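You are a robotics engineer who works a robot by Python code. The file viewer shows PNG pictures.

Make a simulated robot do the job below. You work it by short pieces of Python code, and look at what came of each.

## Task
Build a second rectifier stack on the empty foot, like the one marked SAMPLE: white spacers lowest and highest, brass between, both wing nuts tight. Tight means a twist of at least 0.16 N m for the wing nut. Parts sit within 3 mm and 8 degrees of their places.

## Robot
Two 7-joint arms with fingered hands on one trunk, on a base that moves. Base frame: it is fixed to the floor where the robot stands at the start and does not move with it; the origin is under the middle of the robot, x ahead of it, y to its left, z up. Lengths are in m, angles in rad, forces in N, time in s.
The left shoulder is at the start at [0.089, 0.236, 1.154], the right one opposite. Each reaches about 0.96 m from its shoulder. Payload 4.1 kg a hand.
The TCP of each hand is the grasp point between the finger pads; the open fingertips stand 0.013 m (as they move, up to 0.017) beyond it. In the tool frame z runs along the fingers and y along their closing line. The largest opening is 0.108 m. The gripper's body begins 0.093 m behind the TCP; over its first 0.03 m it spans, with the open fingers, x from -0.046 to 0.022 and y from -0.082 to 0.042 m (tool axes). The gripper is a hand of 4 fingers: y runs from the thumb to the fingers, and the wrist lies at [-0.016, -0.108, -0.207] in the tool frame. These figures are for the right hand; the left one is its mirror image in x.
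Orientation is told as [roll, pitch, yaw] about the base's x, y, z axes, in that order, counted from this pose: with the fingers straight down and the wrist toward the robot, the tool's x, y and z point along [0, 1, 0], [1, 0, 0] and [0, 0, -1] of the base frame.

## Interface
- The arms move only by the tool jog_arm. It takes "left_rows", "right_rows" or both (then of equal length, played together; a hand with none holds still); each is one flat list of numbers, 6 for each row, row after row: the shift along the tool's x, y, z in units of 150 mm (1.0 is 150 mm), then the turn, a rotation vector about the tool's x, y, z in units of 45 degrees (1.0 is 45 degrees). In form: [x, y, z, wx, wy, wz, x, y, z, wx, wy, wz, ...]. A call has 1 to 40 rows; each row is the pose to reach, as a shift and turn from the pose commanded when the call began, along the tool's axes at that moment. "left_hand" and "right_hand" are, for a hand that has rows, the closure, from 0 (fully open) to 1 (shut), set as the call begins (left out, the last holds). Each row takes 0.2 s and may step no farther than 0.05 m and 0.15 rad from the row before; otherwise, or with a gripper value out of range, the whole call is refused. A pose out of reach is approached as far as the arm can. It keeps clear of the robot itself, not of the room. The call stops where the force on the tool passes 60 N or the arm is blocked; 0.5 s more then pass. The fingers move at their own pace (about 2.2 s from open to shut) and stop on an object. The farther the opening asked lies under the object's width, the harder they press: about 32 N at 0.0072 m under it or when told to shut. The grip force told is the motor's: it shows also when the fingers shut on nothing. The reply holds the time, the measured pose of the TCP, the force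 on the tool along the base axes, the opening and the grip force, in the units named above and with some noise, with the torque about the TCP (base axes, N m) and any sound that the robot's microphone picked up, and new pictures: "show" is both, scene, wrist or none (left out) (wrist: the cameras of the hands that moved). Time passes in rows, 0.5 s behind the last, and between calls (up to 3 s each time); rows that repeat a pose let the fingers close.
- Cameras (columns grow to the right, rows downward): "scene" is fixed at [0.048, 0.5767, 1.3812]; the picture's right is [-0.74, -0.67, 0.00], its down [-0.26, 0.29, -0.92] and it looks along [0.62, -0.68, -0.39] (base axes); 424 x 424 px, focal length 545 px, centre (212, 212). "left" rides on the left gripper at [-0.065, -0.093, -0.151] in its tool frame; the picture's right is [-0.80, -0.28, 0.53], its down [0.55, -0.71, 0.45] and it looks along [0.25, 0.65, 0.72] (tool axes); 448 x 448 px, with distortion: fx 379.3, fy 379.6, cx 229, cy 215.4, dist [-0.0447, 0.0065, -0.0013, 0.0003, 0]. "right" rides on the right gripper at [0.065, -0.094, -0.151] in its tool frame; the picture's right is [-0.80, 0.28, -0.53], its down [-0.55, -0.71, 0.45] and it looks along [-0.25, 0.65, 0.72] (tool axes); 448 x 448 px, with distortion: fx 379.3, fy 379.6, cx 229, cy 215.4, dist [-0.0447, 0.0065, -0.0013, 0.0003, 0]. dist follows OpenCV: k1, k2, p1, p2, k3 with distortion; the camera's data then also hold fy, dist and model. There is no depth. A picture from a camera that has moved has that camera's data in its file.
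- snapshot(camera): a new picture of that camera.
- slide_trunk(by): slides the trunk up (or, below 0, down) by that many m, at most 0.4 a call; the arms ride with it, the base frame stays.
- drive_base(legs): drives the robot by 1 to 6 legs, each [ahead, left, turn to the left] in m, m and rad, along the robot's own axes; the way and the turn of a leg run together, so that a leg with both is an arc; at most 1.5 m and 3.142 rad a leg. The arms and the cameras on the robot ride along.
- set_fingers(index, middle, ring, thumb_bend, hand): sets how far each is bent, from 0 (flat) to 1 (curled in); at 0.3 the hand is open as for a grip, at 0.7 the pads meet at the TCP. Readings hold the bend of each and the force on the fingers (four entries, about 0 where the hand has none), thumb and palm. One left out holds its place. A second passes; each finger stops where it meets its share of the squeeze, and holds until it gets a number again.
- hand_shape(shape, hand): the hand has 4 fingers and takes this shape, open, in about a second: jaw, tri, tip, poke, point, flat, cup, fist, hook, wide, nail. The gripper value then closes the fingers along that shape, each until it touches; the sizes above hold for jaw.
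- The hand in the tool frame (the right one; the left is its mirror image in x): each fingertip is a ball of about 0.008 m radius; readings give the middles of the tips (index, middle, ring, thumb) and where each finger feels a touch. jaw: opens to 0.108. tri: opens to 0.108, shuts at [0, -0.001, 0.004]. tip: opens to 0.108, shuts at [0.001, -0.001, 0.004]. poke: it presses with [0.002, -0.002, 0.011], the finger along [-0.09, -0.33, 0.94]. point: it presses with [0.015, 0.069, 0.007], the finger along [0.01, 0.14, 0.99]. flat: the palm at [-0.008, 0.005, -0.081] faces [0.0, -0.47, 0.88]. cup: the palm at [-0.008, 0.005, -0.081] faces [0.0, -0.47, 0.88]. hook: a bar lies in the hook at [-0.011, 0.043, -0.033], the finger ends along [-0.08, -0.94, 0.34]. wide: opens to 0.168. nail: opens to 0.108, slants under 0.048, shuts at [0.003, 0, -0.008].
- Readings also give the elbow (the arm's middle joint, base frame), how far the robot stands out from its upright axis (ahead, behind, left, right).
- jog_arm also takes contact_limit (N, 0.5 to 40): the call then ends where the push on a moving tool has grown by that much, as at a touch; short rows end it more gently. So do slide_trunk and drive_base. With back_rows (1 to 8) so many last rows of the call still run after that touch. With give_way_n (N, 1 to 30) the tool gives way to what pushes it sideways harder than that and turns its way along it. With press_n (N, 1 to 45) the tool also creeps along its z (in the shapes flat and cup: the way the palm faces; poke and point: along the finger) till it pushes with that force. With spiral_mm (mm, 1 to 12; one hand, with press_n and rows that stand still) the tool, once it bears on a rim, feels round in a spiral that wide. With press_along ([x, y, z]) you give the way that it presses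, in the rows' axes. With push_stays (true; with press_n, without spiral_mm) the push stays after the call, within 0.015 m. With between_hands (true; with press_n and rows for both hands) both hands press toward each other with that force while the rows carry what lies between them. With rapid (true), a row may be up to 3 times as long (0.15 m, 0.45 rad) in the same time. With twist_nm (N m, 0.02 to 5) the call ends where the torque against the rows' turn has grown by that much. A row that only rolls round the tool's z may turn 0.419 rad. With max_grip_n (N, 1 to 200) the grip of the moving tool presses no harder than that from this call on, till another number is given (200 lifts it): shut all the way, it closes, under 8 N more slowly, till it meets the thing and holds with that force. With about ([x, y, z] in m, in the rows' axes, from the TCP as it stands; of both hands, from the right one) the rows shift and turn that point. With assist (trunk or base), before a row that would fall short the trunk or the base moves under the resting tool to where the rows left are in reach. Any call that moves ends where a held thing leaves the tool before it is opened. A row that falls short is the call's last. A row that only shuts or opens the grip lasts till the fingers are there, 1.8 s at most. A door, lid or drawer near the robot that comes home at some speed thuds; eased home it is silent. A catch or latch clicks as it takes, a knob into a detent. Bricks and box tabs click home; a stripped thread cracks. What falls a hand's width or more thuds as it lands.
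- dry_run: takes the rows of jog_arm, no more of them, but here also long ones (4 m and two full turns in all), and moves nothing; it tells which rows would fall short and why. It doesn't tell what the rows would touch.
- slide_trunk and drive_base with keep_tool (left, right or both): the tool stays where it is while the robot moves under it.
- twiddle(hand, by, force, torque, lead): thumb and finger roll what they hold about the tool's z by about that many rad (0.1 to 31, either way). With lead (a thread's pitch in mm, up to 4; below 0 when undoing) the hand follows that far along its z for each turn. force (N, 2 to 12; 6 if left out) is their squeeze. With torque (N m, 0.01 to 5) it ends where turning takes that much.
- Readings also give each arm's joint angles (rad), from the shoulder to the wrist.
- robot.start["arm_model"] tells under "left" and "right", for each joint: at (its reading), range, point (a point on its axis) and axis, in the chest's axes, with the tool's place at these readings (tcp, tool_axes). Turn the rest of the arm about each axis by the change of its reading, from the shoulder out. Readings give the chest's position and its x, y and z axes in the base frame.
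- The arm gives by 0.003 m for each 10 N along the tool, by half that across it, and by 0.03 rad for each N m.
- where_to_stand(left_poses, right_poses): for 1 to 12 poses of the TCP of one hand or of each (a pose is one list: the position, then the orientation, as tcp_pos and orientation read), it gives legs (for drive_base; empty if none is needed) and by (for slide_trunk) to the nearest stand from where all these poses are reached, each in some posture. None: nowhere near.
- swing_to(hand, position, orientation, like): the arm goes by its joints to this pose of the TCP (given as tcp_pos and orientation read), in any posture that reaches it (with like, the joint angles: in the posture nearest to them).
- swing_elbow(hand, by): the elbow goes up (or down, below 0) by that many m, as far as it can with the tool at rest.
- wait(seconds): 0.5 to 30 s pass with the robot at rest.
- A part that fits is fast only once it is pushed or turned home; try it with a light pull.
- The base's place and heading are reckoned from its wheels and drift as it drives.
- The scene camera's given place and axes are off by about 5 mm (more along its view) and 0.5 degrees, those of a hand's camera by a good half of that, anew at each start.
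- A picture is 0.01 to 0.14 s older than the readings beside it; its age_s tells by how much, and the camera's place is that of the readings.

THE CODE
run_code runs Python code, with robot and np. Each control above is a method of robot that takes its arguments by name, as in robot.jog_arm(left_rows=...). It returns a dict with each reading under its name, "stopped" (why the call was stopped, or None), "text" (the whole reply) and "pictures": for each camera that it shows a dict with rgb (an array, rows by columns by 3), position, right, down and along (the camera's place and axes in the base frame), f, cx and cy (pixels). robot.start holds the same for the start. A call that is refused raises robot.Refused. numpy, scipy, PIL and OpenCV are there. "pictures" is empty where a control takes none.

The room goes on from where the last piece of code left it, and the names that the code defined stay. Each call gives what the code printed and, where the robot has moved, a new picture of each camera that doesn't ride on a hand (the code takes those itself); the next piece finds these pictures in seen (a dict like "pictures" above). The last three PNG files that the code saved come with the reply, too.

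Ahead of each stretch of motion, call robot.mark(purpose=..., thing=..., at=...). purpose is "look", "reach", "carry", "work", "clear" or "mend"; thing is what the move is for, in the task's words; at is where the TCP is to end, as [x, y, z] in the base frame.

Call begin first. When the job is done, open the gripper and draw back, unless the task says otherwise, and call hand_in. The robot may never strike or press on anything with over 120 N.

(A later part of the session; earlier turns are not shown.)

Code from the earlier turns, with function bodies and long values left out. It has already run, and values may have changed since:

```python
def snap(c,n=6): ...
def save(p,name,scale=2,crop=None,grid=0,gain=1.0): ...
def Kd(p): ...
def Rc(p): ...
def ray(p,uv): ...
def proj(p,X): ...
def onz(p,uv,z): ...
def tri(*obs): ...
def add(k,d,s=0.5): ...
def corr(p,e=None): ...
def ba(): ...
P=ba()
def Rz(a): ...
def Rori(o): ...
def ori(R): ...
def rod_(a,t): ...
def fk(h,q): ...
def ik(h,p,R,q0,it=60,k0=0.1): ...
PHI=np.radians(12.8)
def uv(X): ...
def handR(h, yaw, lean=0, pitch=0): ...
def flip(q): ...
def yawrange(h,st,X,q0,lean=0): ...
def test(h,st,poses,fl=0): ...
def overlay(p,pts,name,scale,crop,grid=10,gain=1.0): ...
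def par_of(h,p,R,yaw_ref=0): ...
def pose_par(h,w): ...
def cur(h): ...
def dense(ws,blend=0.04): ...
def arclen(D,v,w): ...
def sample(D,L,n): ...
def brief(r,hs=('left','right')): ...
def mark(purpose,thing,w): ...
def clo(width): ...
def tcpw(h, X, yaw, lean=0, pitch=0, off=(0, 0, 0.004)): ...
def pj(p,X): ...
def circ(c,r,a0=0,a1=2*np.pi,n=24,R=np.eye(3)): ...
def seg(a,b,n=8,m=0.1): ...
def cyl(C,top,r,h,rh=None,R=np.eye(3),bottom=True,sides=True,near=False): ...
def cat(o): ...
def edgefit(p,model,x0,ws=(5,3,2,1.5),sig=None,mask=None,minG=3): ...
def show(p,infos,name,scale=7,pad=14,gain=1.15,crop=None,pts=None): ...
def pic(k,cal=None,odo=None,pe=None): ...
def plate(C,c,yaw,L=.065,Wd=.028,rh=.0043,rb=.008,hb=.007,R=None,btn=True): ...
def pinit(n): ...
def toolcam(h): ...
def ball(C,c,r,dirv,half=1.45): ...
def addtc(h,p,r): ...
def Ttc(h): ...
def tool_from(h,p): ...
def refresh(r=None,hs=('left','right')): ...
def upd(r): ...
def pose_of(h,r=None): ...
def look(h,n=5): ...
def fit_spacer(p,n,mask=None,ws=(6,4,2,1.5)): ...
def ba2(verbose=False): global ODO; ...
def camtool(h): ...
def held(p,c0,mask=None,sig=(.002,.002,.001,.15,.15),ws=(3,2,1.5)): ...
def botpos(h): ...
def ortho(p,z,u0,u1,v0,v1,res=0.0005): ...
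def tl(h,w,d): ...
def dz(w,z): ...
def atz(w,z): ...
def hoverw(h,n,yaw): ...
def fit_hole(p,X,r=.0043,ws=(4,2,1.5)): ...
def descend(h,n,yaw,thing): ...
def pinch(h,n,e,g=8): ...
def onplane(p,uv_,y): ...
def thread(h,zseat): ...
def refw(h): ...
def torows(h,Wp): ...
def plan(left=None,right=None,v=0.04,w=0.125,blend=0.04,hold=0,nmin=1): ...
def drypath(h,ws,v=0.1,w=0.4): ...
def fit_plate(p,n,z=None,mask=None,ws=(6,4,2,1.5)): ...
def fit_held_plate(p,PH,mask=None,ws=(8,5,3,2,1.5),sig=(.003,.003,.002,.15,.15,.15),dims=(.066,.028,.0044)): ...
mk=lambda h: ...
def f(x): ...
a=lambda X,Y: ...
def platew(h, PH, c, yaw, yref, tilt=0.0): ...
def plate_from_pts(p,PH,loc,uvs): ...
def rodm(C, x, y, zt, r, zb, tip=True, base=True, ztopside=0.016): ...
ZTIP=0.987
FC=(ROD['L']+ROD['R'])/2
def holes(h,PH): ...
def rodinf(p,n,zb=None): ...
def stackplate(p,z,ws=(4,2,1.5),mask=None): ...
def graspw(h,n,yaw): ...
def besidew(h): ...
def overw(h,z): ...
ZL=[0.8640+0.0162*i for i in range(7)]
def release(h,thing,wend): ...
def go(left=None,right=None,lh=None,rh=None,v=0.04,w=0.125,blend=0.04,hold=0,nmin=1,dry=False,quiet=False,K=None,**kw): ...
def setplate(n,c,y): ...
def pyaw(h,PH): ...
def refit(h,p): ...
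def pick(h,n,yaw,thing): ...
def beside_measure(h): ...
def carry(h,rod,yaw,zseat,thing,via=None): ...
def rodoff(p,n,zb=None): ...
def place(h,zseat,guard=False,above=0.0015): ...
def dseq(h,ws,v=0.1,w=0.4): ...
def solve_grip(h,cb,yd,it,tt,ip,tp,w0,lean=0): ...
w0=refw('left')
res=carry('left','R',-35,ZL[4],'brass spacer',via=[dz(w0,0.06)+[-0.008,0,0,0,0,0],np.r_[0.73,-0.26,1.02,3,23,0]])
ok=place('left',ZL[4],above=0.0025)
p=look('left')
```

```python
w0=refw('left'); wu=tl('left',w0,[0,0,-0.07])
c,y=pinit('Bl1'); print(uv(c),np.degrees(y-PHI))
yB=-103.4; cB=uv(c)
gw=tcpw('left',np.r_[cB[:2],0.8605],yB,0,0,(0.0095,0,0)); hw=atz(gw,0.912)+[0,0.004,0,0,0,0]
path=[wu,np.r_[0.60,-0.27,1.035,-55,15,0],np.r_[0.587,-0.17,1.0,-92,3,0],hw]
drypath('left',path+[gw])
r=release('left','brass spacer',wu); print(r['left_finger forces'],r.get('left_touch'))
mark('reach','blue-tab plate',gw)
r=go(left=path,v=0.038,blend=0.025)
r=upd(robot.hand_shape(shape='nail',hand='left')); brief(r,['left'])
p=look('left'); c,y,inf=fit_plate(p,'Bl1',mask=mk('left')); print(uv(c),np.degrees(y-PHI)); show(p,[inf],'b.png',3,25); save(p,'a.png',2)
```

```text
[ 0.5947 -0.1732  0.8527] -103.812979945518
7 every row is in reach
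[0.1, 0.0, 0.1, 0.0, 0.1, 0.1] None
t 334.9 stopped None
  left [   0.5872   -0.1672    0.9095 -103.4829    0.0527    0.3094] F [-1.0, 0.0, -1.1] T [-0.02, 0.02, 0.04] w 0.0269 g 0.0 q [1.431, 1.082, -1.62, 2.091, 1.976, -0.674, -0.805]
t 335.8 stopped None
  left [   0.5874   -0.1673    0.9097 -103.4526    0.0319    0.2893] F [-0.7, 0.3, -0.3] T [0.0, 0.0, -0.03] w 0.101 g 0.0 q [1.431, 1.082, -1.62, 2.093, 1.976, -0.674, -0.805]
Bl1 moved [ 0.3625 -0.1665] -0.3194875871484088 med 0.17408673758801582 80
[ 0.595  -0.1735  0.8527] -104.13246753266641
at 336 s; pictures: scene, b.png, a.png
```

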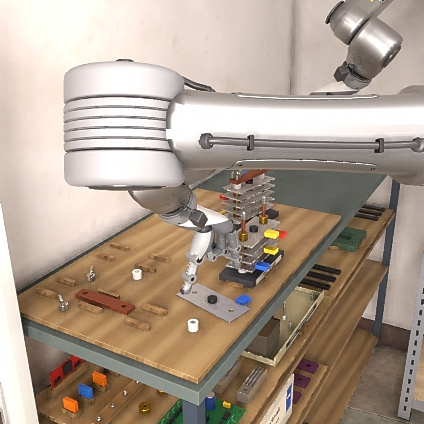

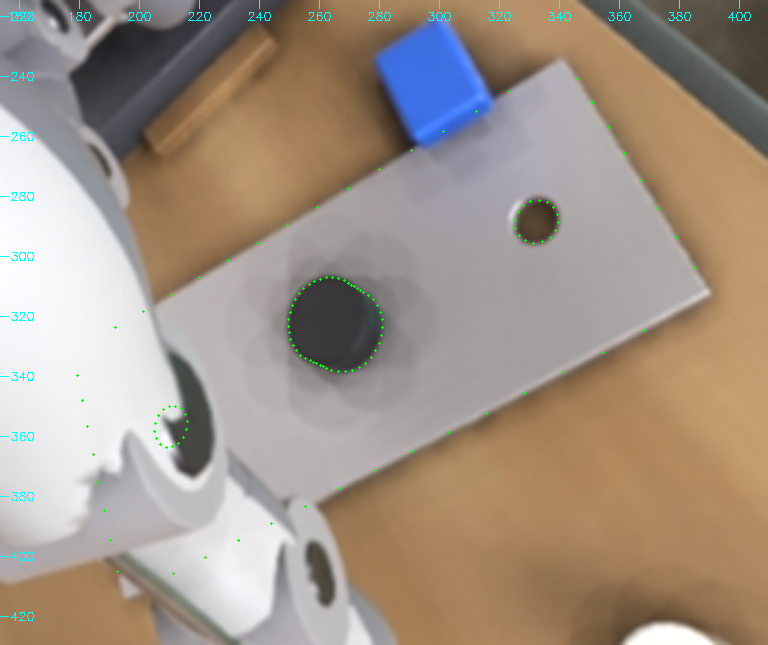

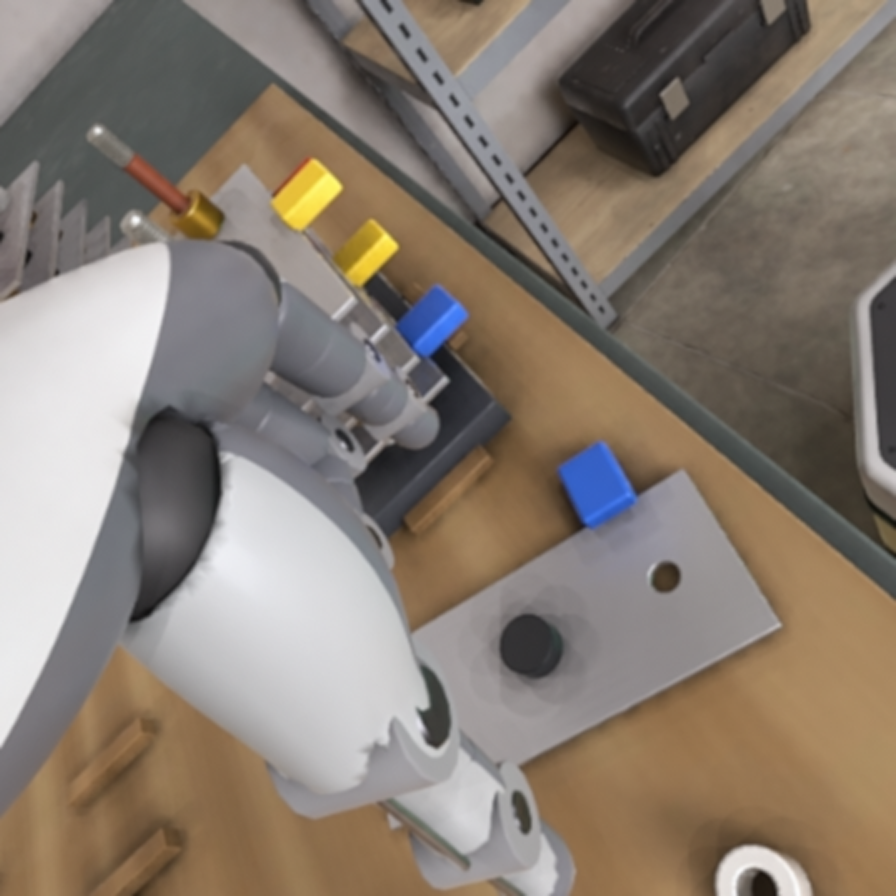

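```python
setplate('Bl1',c,y); cB=uv(c); yB=-104.0
gw=tcpw('left',np.r_[cB[:2],0.8595],yB,0,0,(0.0096,-0.0006,0))
r=go(left=[dz(gw,0.02),gw],v=0.009,lh=clo(0.056),blend=0.01)
print(r['left_fingertips'],r.get('left_touch'),r['left_finger forces'])
p=look('left'); c,y,inf=fit_plate(p,'Bl1',mask=mk('left')); t,R=pose_of('left'); print('plate centre in tool',R.T@(c-t)*1000,np.degrees(y-PHI)-cur('left')[3]); show(p,[inf],'a.png',3,25)
```

```text
t 340.0 stopped None
  left [   0.5852   -0.1707    0.8601 -104.0443    0.0698   -0.0069] F [-1.4, 0.0, 0.3] T [0.01, 0.05, -0.05] w 0.0552 g 0.0 q [1.374, 1.018, -1.676, 2.049, 1.897, -0.611, -0.815]
[[-0.0008, 0.0366, -0.0033], [0.0101, -0.0038, -0.0509], [0.0263, -0.0081, -0.0604], [0.0026, -0.0355, -0.005]] None [0.0, 0.0, 0.0, 0.0, 0.0, 0.1]
Bl1 moved [-0.4545  1.3312] 0.447320789864762 med 0.14302724992383936 40
plate centre in tool [ 9.6787 -0.9619  7.4154] 0.3591768001098359
at 340 s; pictures: scene, a.png
```

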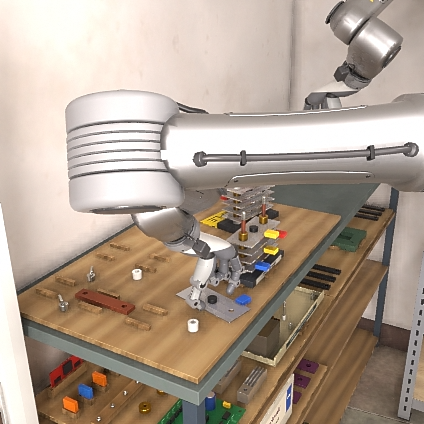

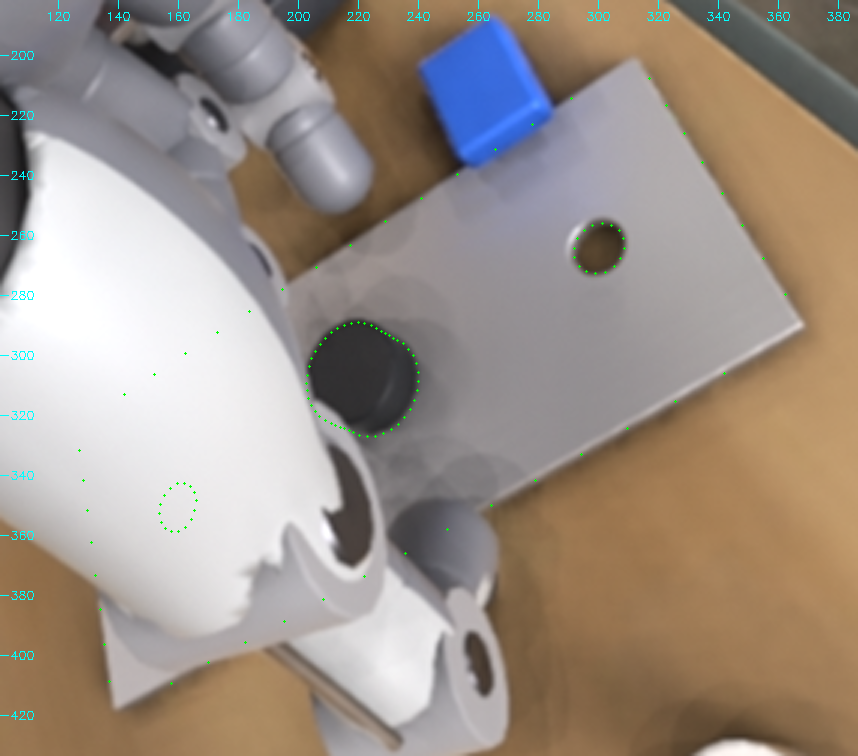

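```python
w=tl('left',refw('left'),[0,-0.0005,0])
r=go(left=[w],nmin=1,hold=6,press_n=3); print(r['left_fingertips'],r.get('left_touch'),r['left_finger forces'])
r=go(left=[refw('left')],nmin=1,hold=4,press_n=4,lh=clo(0.0495),max_grip_n=9); print(r['left_fingertips'],r.get('left_touch'),r['left_finger forces'])
p=look('left'); c,y,inf=fit_plate(p,'Bl1',mask=mk('left')); t,R=pose_of('left'); print('plate centre in tool',R.T@(c-t)*1000,np.degrees(y-PHI)-cur('left')[3]); show(p,[inf],'a.png',3,25)
```

```text
t 341.8 stopped None
  left [   0.5864   -0.1703    0.8555 -103.9665   -0.0231   -0.0453] F [0.2, 0.3, 3.7] T [-0.08, 0.0, 0.01] w 0.0555 g 0.0 q [1.365, 1.014, -1.676, 2.04, 1.894, -0.609, -0.82]
[[0.0001, 0.0362, -0.0046], [0.0101, -0.0038, -0.0509], [0.0263, -0.0081, -0.0604], [0.0026, -0.0355, -0.005]] [[-0.0036, 0.0358, 0.0055], None, None, None] [2.8, 0.1, 0.1, 0.0, 0.1, 0.1]
t 343.6 stopped None
  left [   0.5854   -0.1704    0.854  -104.0069   -0.0827    0.1961] F [0.6, 0.5, 3.2] T [-0.15, 0.0, 0.01] w 0.0513 g 8.6 q [1.358, 1.014, -1.674, 2.039, 1.895, -0.607, -0.826]
[[0.0004, 0.0302, -0.0068], [0.0094, -0.0027, -0.0632], [0.0273, -0.0034, -0.071], [0.0022, -0.0318, -0.007]] [[0.0033, 0.0278, 0.0], None, None, [0.0072, -0.0276, 0.0014]] [8.7, 0.0, 0.0, 0.0, 6.5, 0.0]
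Bl1 moved [-1.1552  1.1473] 0.222916959371054 med 0.21479645386298754 40
plate centre in tool [ 8.9151 -0.4629  1.3325] 0.097301320730665
at 344 s; pictures: scene, a.png
```

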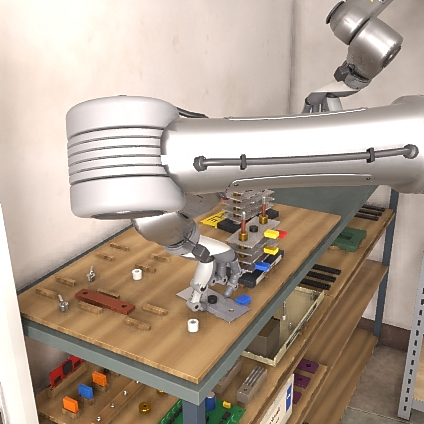

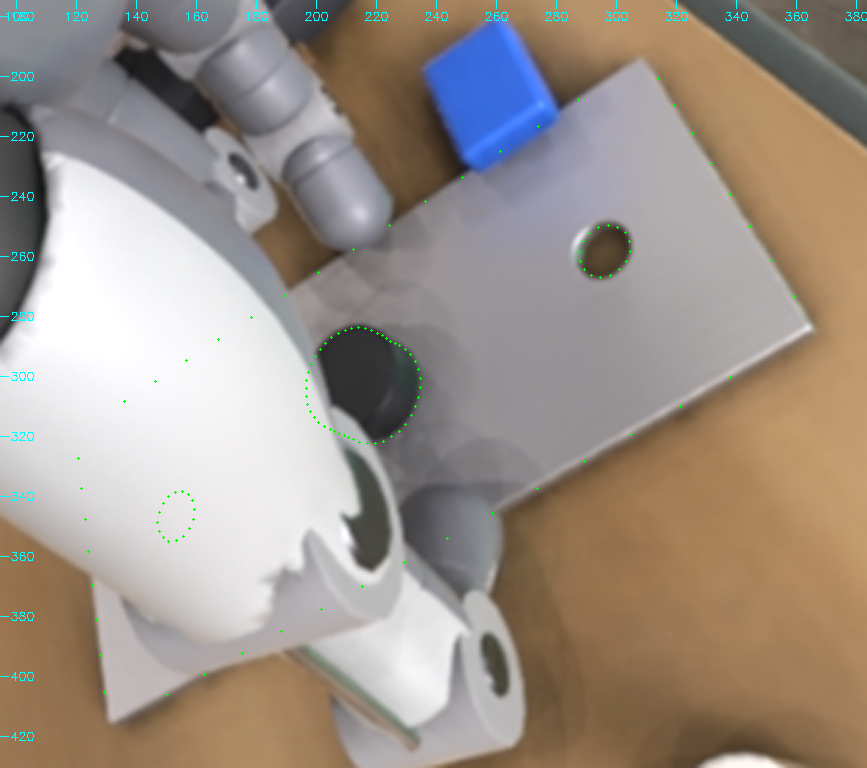

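```python
t,R=pose_of('left'); PH=dict(c=R.T@(c-t),R=R.T@Rz(y)); print(pyaw('left',PH))
r=go(left=[refw('left')],nmin=1,hold=2,press_n=3,lh=1.0,max_grip_n=9); print(r.get('left_touch'),r['left_finger forces'])
wp=platew('left',PH,np.r_[FC,ZL[5]],-180,-180); print(wp)
mark('carry','blue-tab plate',wp)
w0=refw('left')
r=go(left=[dz(w0,0.02)],v=0.003); print(r.get('left_touch'),r['left_finger forces'])
p=look('left'); PH,inf=fit_held_plate(p,PH,mk('left')); show(p,[inf],'a.png',3,25)
```

```text
-103.90955057329536
t 344.4 stopped None
  left [   0.5854   -0.1705    0.854  -103.9974   -0.0716    0.2288] F [0.3, -0.4, 2.7] T [-0.15, 0.01, 0.01] w 0.0513 g 8.9 q [1.358, 1.014, -1.674, 2.039, 1.895, -0.607, -0.827]
[[0.003, 0.0276, 0.0007], None, None, [0.0075, -0.0276, 0.0006]] [8.6, 0.0, 0.0, 0.0, 6.6, 0.0]
[   0.5877   -0.3169    0.9498 -180.0973   -0.0827    0.1961]
t 346.5 stopped None
  left [   0.5875   -0.1722    0.8708 -103.9677   -0.0149   -0.0595] F [-0.1, -0.7, -0.9] T [0.02, 0.03, -0.02] w 0.0513 g 9.2 q [1.382, 1.033, -1.656, 2.061, 1.908, -0.632, -0.808]
[[0.0051, 0.0275, 0.0024], None, None, [0.0072, -0.0276, 0.0011]] [5.6, 0.1, 0.0, 0.1, 5.5, 0.0]
plate shift [-0.1177 -0.1719  0.1829] rot [ 3.3683 -0.8885  0.1797] normal [-0.0533  0.0244  0.9983] med 0.2 39
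at 347 s; pictures: scene, a.png
```

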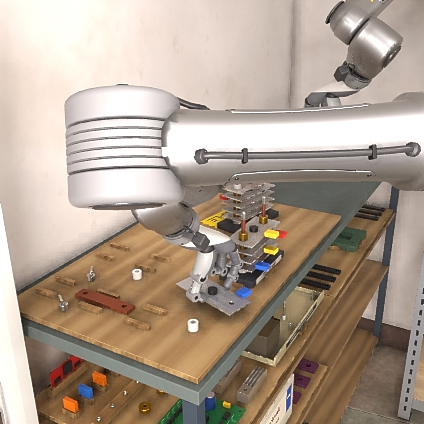

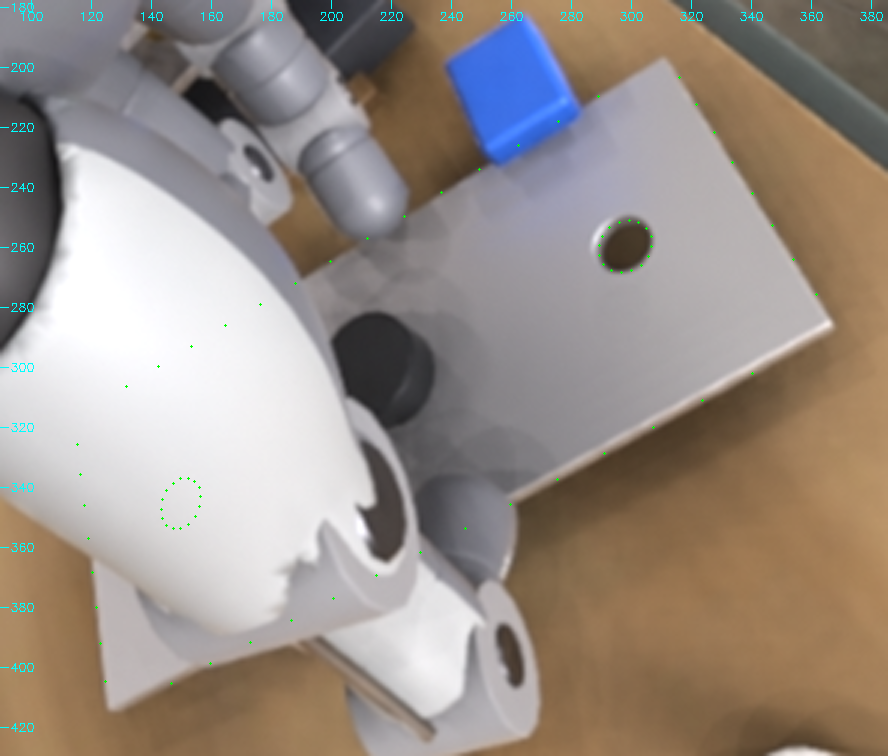

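```python
w0=refw('left')
pre=platew('left',PH,np.r_[FC+[0.052,0],ZTIP+0.02],-180,-180); print(pre)
m1=w0+(pre-w0)*0.3; m1[:3]=[0.60,-0.168,0.965]
m2=w0+(pre-w0)*0.65; m2[:3]=[0.625,-0.20,1.022]
drypath('left',[m1,m2,pre,platew('left',PH,np.r_[FC,ZTIP],-180,-180),wp])
r=go(left=[m1,m2,pre],v=0.022,w=0.11,blend=0.035); print(r.get('left_touch'),r['left_finger forces'],uv(r['left_elbow']))
PH0=PH
p=look('left'); PH,inf=fit_held_plate(p,PH,mk('left'),ws=(4,2,1.5)); d,inf2=rodoff(p,'L',ZTIP-.02); show(p,[inf,inf2],'a.png',3,25); save(p,'b.png',2)
print(holes('left',PH),holes('left',PH0))
```

```text
[   0.6398   -0.3171    1.0086 -180.2525    3.2883   -0.6823]
7 every row is in reach
t 350.5 stopped None
  left [   0.6404   -0.3188    1.0091 -180.0737    3.2306   -0.8555] F [0.3, -0.1, -0.5] T [0.01, -0.03, -0.01] w 0.051 g 9.1 q [1.628, 0.377, -1.342, 1.299, 2.248, -1.773, -1.84]
[[0.005, 0.0284, 0.0014], None, None, [0.0069, -0.028, 0.0015]] [6.1, 0.0, 0.1, 0.0, 6.1, 0.1] [ 0.5534 -0.0635  1.2667]
plate shift [-0.1995  0.5942 -2.241 ] rot [-0.3345  2.4061  0.0371] normal [-0.045 -0.005  0.999] med 0.23 23
rod L seen off by [-3.3 -1.2] med 0.1
[array([52.3, -1.1, 18.4]), array([52.8, -1.1, 18. ])] [array([52.4, -1.7, 20.4]), array([52.8, -1.7, 20.5])]
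at 350 s; pictures: scene, a.png, b.png
```

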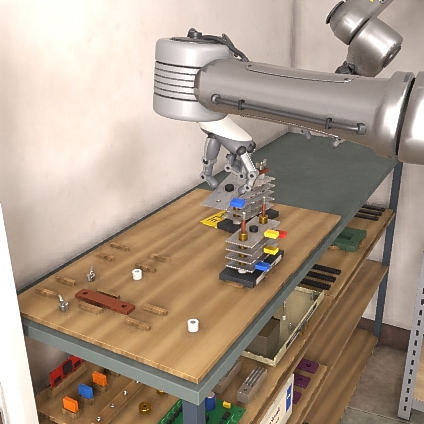

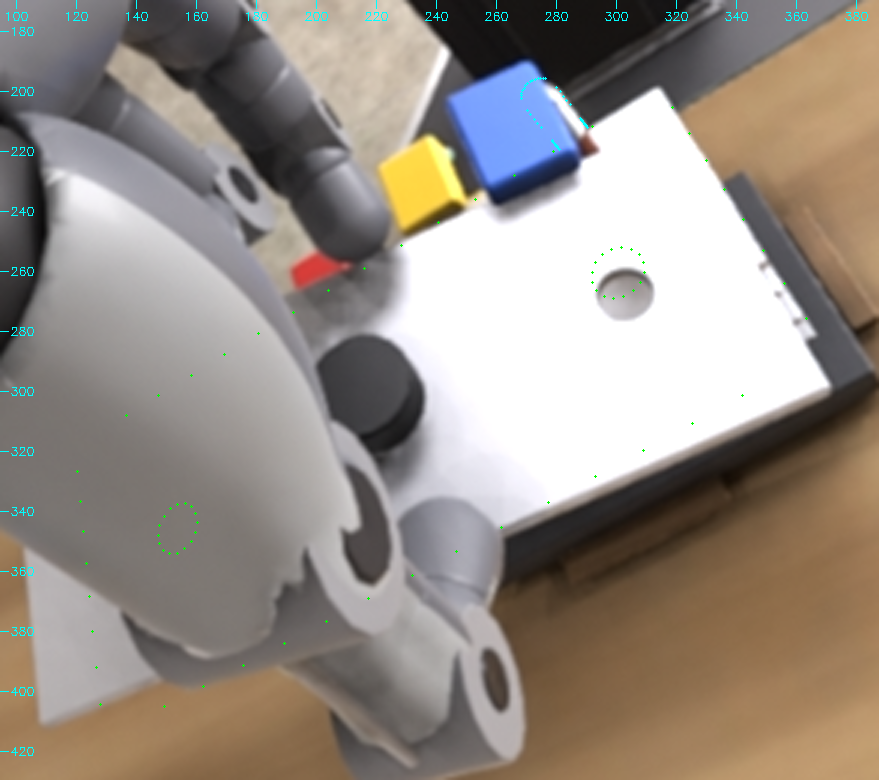

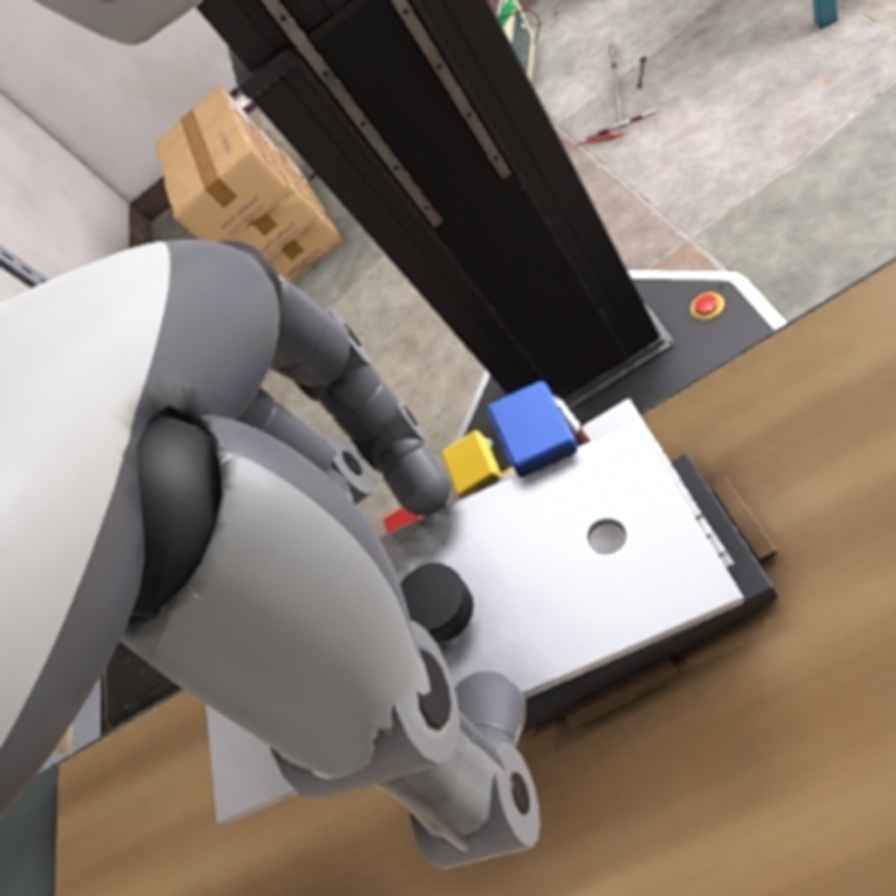

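```python
PH=plate_from_pts(p,PH0,[[0,-.045,0],[-.028,-.066,0],[-.028,.066,0],[-.028,0.006-0.009,0]][:3],[(302.3,267.2),(371,297),(108,410)])
PH,inf=fit_held_plate(p,PH,mk('left'),ws=(3,2,1.5)); show(p,[inf],'a.png',3,25); print(holes('left',PH))
t,R=pose_of('left'); print([R.T@(t+R@(PH['c']+PH['R']@np.array(q))-t)*1000 for q in ([.028,-.003,-.001],[-.028,-.002,-.001])])
r=upd(robot.snapshot(camera='scene')) if False else None
ps=snap('scene',1); save(ps,'b.png',7,crop=(180,150,300,260))
```

```text
res [-0.1  0.   0.1 -0.   0.  -0.  -0.1 -0.1  0. ]
plate shift [0.2767 0.1183 0.2486] rot [ 2.2853 -3.2474  1.5258] normal [-0.0043  0.2045  0.9789] med 0.34 40
[array([52.2, -2.8, 11.5]), array([53.1, -0.9, 30. ])]
[array([ 6.5691, 27.7137,  2.207 ]), array([  6.9898, -28.2918,   2.6633])]
at 350 s; pictures: a.png, b.png
```

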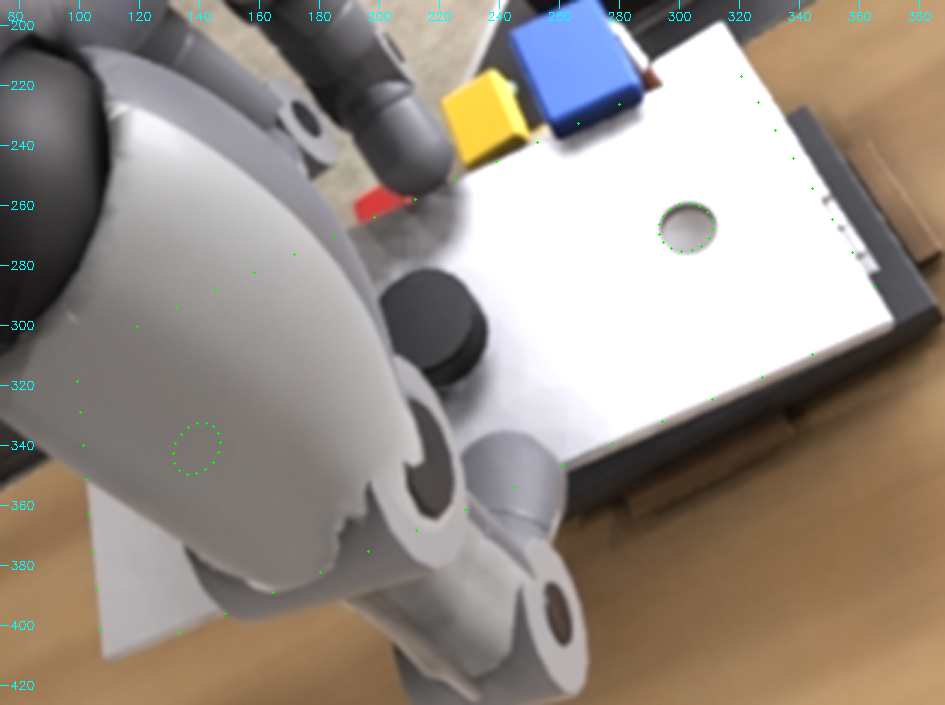

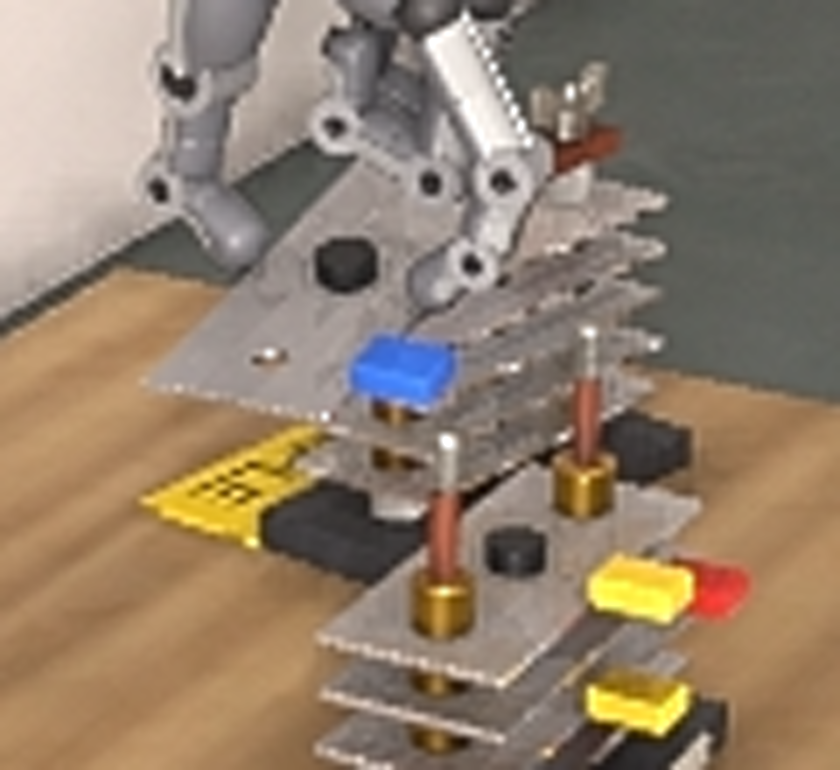

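```python
aim=FC+np.array([-0.001,-0.0002])
w0=refw('left'); w1=platew('left',PH,np.r_[aim,ZTIP+0.010],-180,-180); print(w0,w1)
m=w1.copy(); m[0]+=0.022; m[2]+=0.008; m[4]=w0[4]+0.85*(w1[4]-w0[4])
r=go(left=[m,w1],v=0.013,w=0.06,blend=0.01); print(r.get('left_touch'),r['left_finger forces'])
p=look('left'); PH1=PH; PH,inf=fit_held_plate(p,PH,mk('left'),ws=(6,4,2,1.5)); inf2=rodinf(p,'L',ZTIP-.03); show(p,[inf,inf2],'a.png',3,25)
print(holes('left',PH))
```

```text
[   0.6402   -0.3181    1.0089 -180.1452    3.2537   -0.7862] [   0.5868   -0.3176    1.0001 -180.5774   15.0318   -0.5824]
t 352.4 stopped None
  left [   0.5876   -0.3178    1.0002 -180.7334   14.6218   -0.2808] F [-0.3, 0.9, -0.1] T [0.0, 0.01, 0.04] w 0.051 g 9.4 q [1.667, 0.339, -1.417, 1.426, 2.29, -1.778, -1.641]
[[0.0054, 0.0283, 0.0008], None, None, [0.0067, -0.028, 0.0019]] [6.0, 0.0, 0.0, 0.0, 6.0, 0.0]
plate shift [-0.3523  0.0995  0.3357] rot [ 3.7026 -0.0963 -0.6316] normal [0.0073 0.0716 0.9974] med 0.17 40
[array([-0.1, -0.4,  7.3]), array([-1. , -0.2, 13.8])]
at 352 s; pictures: scene, a.png
```

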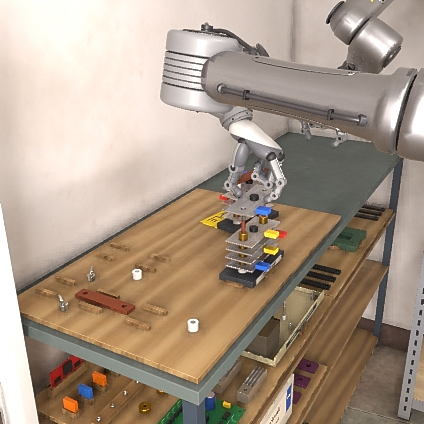

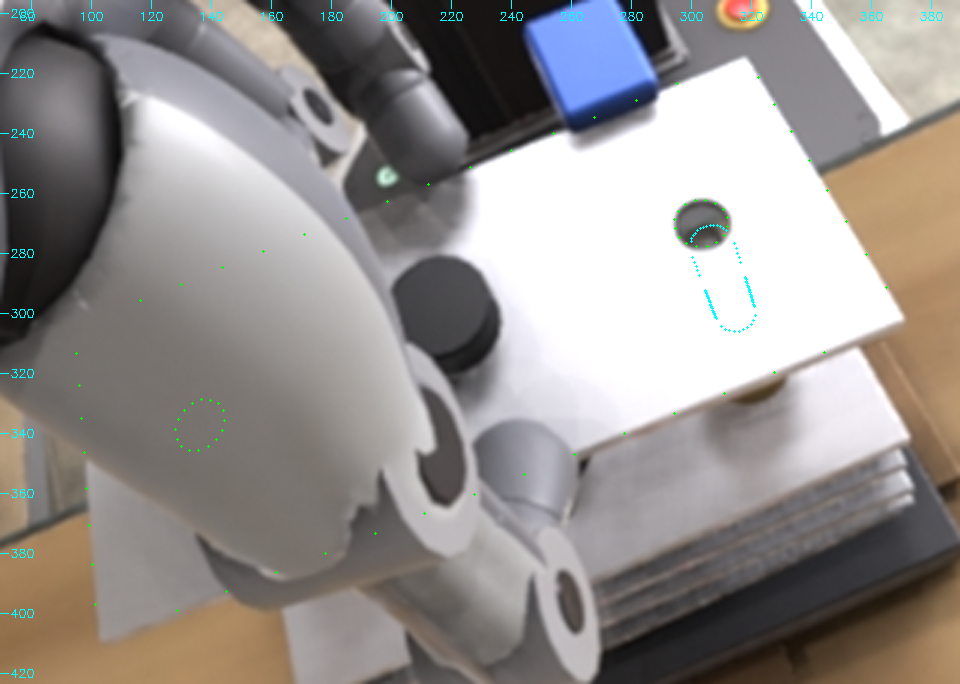

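```python
show(p,[inf,inf2],'a.png',10,crop=(275,245,345,305),gain=1.0)
ps=snap('scene',1); save(ps,'b.png',8,crop=(205,175,300,260))
print(refw('left'),cur('left'))
```

```text
[   0.587    -0.3176    1.0001 -180.6164   14.9293   -0.507 ] [   0.5876   -0.3178    1.0002 -180.7334   14.6218   -0.2808]
at 352 s; pictures: a.png, b.png
```

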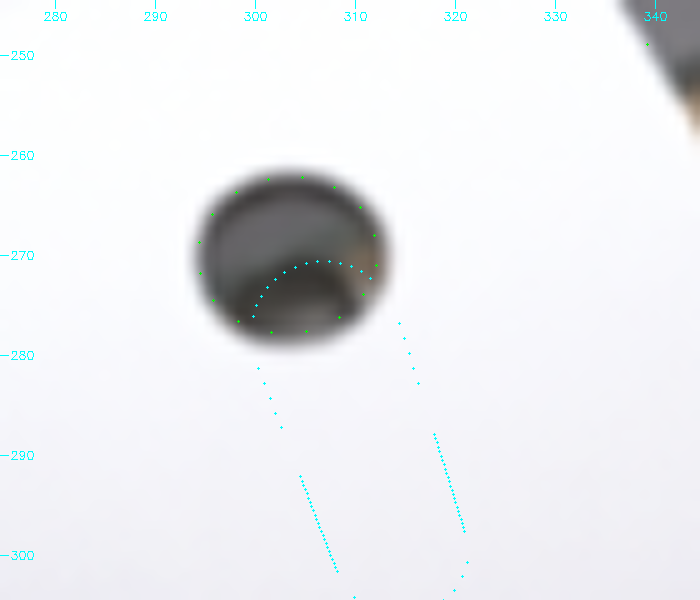

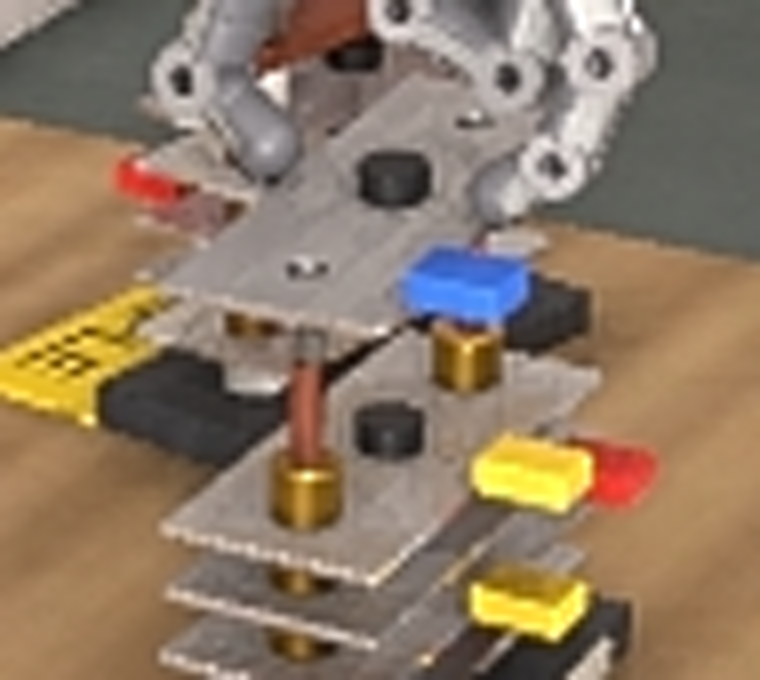

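```python
w=refw('left'); w[0]-=0.0001; w[1]-=0.0006; w[3]+=0.45; w[4]+=1.5
r=go(left=[dz(w,-0.002),dz(w,-0.026)],v=0.003,blend=0.001,contact_limit=3); print(r.get('left_touch'),r['left_finger forces'])
p=look('left'); PH,inf=fit_held_plate(p,PH,mk('left'),ws=(6,4,2,1.5)); inf2=rodinf(p,'L',ZTIP-.03); show(p,[inf,inf2],'a.png',3,25)
print(holes('left',PH))
ps=snap('scene',1); save(ps,'b.png',8,crop=(205,175,300,260))
```

```text
t 355.4 stopped None
  left [   0.5873   -0.3182    0.9729 -180.1793   16.423    -0.3661] F [1.2, 0.1, -1.4] T [0.05, 0.02, 0.04] w 0.0505 g 8.9 q [1.651, 0.309, -1.461, 1.405, 2.271, -1.758, -1.642]
[[0.0056, 0.0282, 0.0009], None, None, [0.0067, -0.0281, 0.0007]] [6.3, 0.0, 0.0, 0.0, 6.9, 0.0]
plate shift [-0.3919  0.5485 -0.0521] rot [ 4.0991 -0.5482  0.7119] normal [0.0144 0.1117 0.9936] med 0.31 40
[array([ -1.7,  -0.2, -22.1]), array([ -0.6,   0.3, -12.1])]
at 355 s; pictures: scene, a.png, b.png
```

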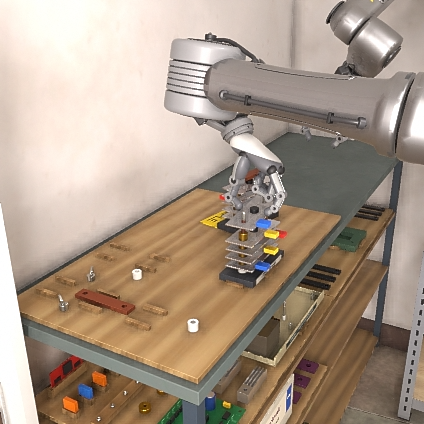

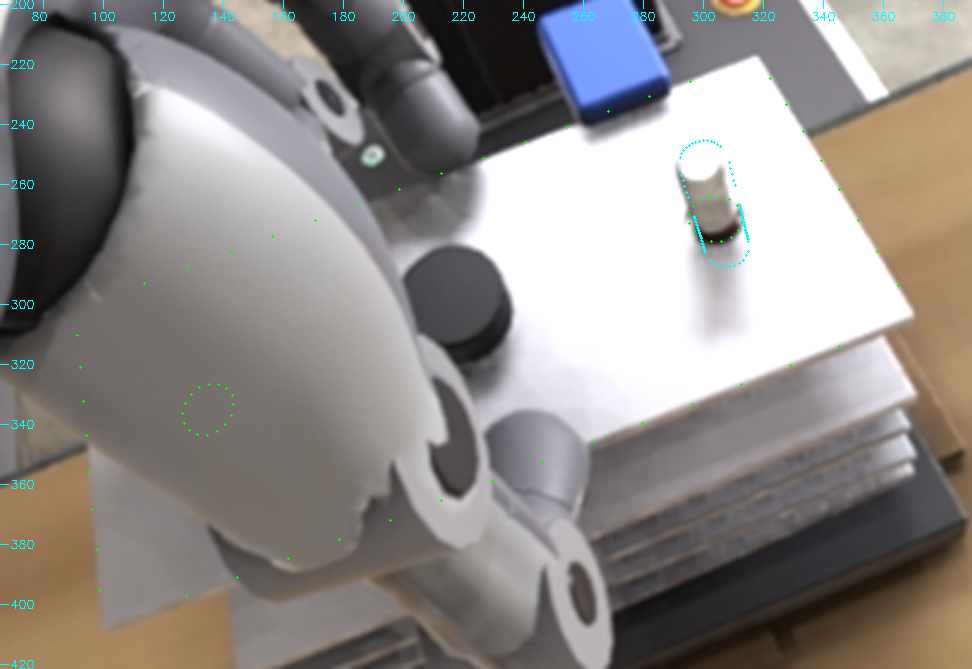

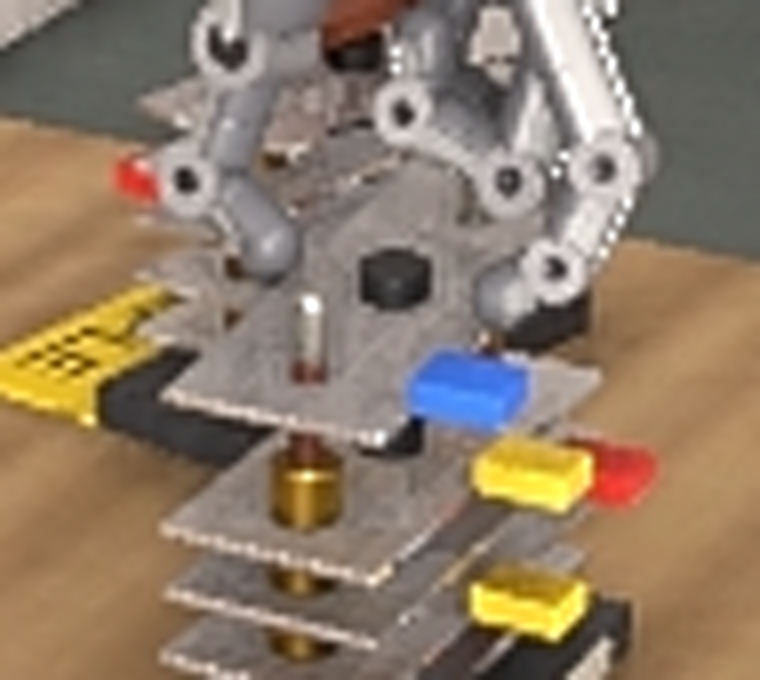

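```python
w=refw('left'); w[0]+=0.0003
r=go(left=[dz(w,-0.0195)],v=0.004,contact_limit=3); print(r.get('left_touch'),r['left_finger forces'])
p=look('left'); PH,inf=fit_held_plate(p,PH,mk('left'),ws=(8,6,4,2,1.5)); inf2=rodinf(p,'L',ZTIP-.03); show(p,[inf,inf2],'a.png',3,25)
print(holes('left',PH),(ZL[5]-ZTIP)*1000)
ps=snap('scene',1); save(ps,'b.png',8,crop=(205,175,300,260))
```

```text
t 357.5 stopped None
  left [   0.5869   -0.3182    0.9553 -180.2549   16.4087   -0.4615] F [1.9, 0.3, 0.5] T [-0.03, 0.01, -0.07] w 0.0504 g 8.9 q [1.621, 0.295, -1.471, 1.398, 2.241, -1.744, -1.649]
[[0.005, 0.0275, 0.0011], None, None, [0.0069, -0.0276, 0.001]] [5.6, 0.1, 0.1, 0.1, 7.5, 0.0]
plate shift [ 0.9474 -0.6304  0.4731] rot [-2.6496  0.2995  0.1504] normal [0.0082 0.0658 0.9978] med 0.28 37
[array([ -1.2,  -0.9, -37.3]), array([ -0.1,  -0.7, -31.3])] -38.49999999999998
at 357 s; pictures: scene, a.png, b.png
```

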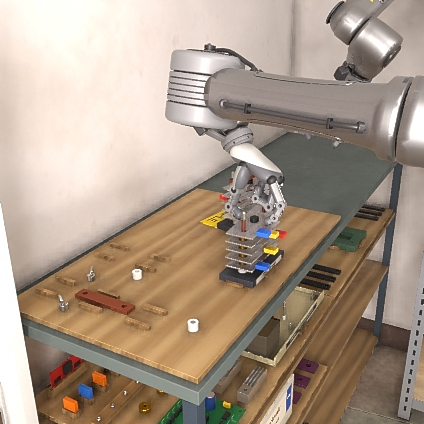

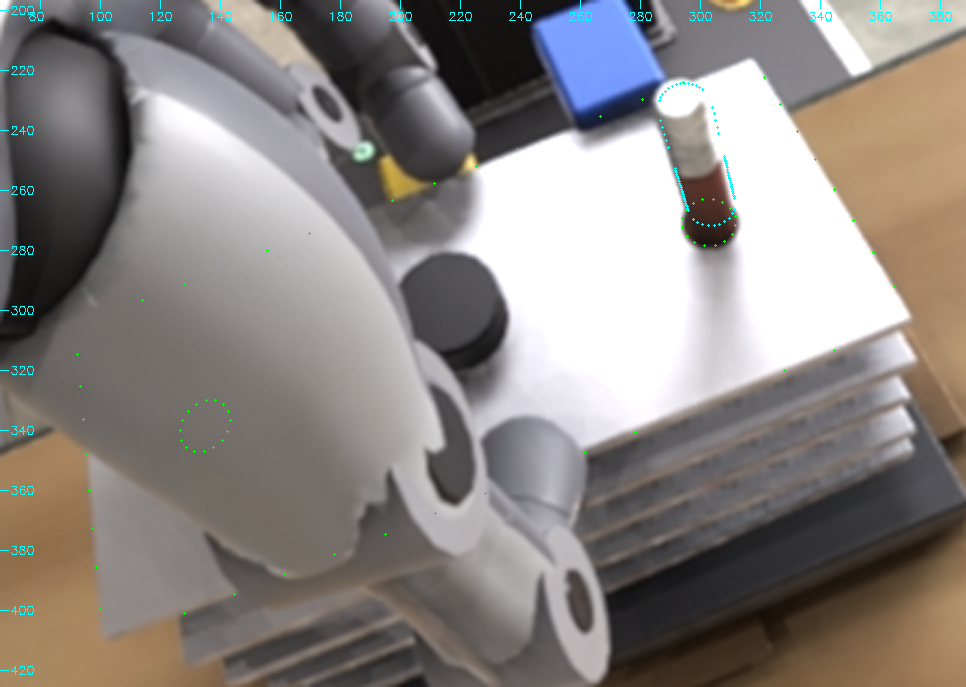

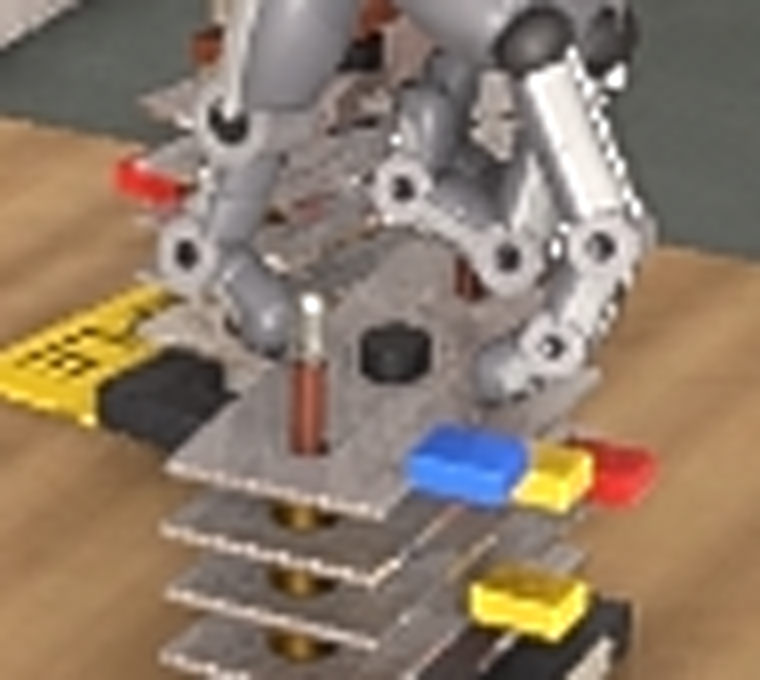

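```python
w0=refw('left'); mark('clear','blue-tab plate',atz(w0,1.02))
r=go(left=[w0],lh=clo(0.058),hold=2); print(r.get('left_touch'),r['left_finger forces'])
p=look('left'); inf=stackplate(p,ZL[5],mask=mk('left')); show(p,[inf],'c.png',3,25)
ps=snap('scene',1); save(ps,'b.png',8,crop=(205,175,300,260))
```

```text
t 359.0 stopped None
  left [   0.5864   -0.3182    0.9554 -180.2954   16.4114   -0.4316] F [0.1, 0.3, -0.3] T [0.02, 0.0, -0.01] w 0.0574 g 0.1 q [1.621, 0.295, -1.471, 1.398, 2.241, -1.744, -1.649]
None [0.0, 0.1, 0.1, 0.0, 0.0, 0.1]
plate [ 0.5867 -0.3266  0.9487] -0.23878864989515677 0.24326786841472908 35
at 359 s; pictures: scene, c.png, b.png
```

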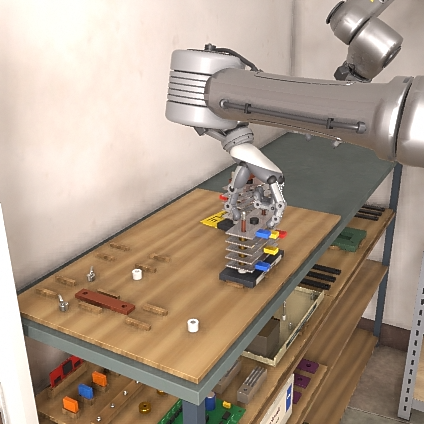

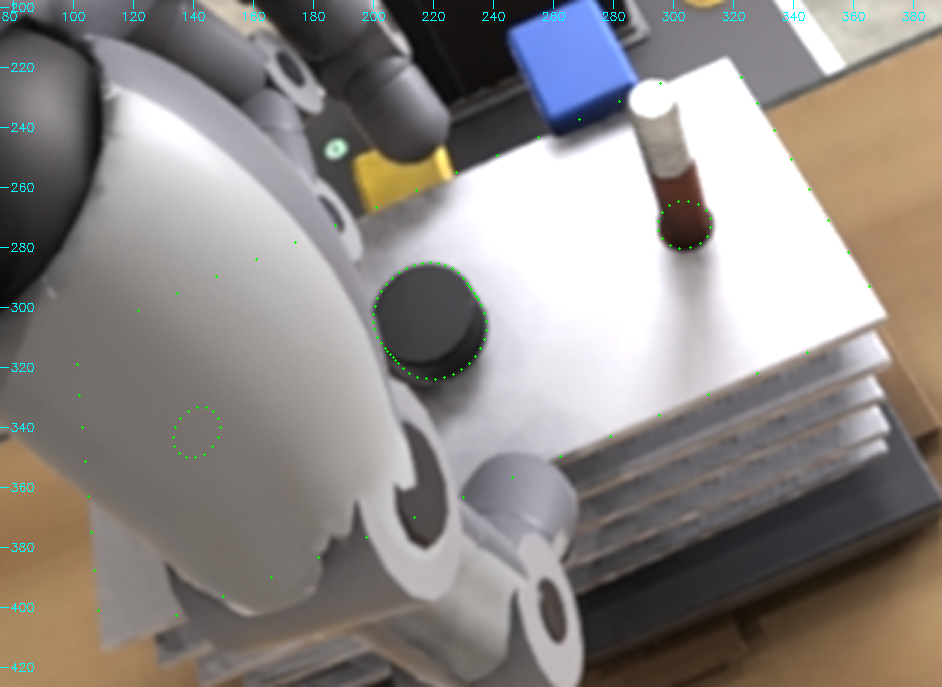

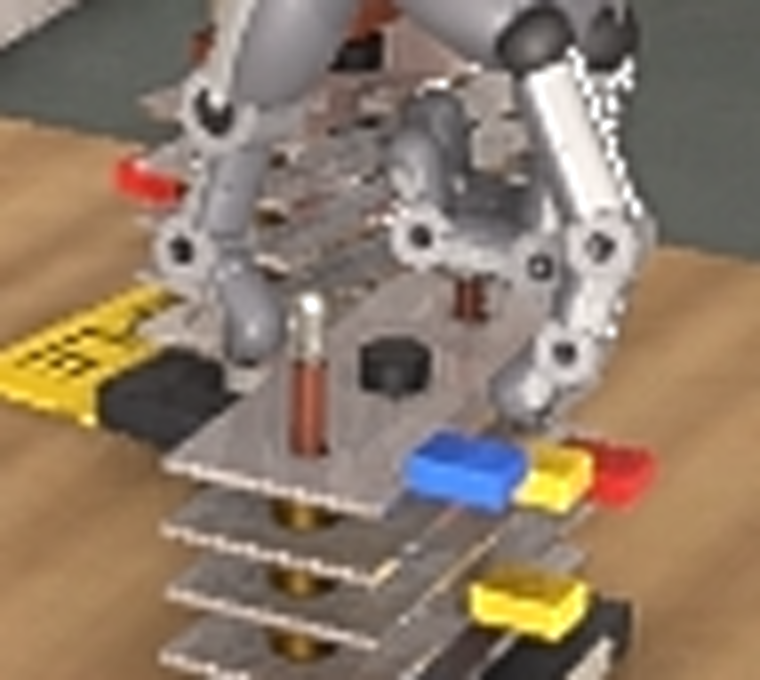

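```python
w0=refw('left'); wu=atz(w0,1.02)
hw=hoverw('left','Wh3',-50); hw2=tl('left',hw,[0,0,-0.012])
path=[wu,np.r_[0.59,-0.24,1.035,-140,18,0],np.r_[0.588,-0.10,0.99,-75,22,0],hw2]
drypath('left',path+[graspw('left','Wh3',-50)])
mark('reach','white spacer',graspw('left','Wh3',-50))
r=go(left=path,v=0.04,w=0.135,blend=0.025)
r=upd(robot.hand_shape(shape='tip',hand='left')); brief(r,['left'])
p=look('left'); P['Wh3'],inf=fit_spacer(p,'Wh3'); show(p,[inf],'b.png',6,25); save(p,'a.png',2); print(uv(P['Wh3']))
```

```text
9 every row is in reach
t 364.4 stopped None
  left [  0.5885  -0.0651   0.9074 -50.0031  22.946   -0.0415] F [0.3, -0.2, 0.7] T [0.0, 0.01, 0.03] w 0.0576 g 0.0 q [1.576, 1.33, -1.965, 2.096, 2.25, -0.33, -0.323]
t 365.3 stopped None
  left [  0.5888  -0.0651   0.9074 -50.0069  22.9557  -0.0381] F [1.0, 0.4, -0.2] T [0.0, 0.0, 0.02] w 0.1039 g 0.0 q [1.574, 1.33, -1.963, 2.094, 2.25, -0.332, -0.323]
Wh3 moved [-0.2053 -0.7592] med 0.22 68 / 68
[ 0.582  -0.0884  0.864 ]
at 365 s; pictures: scene, b.png, a.png
```

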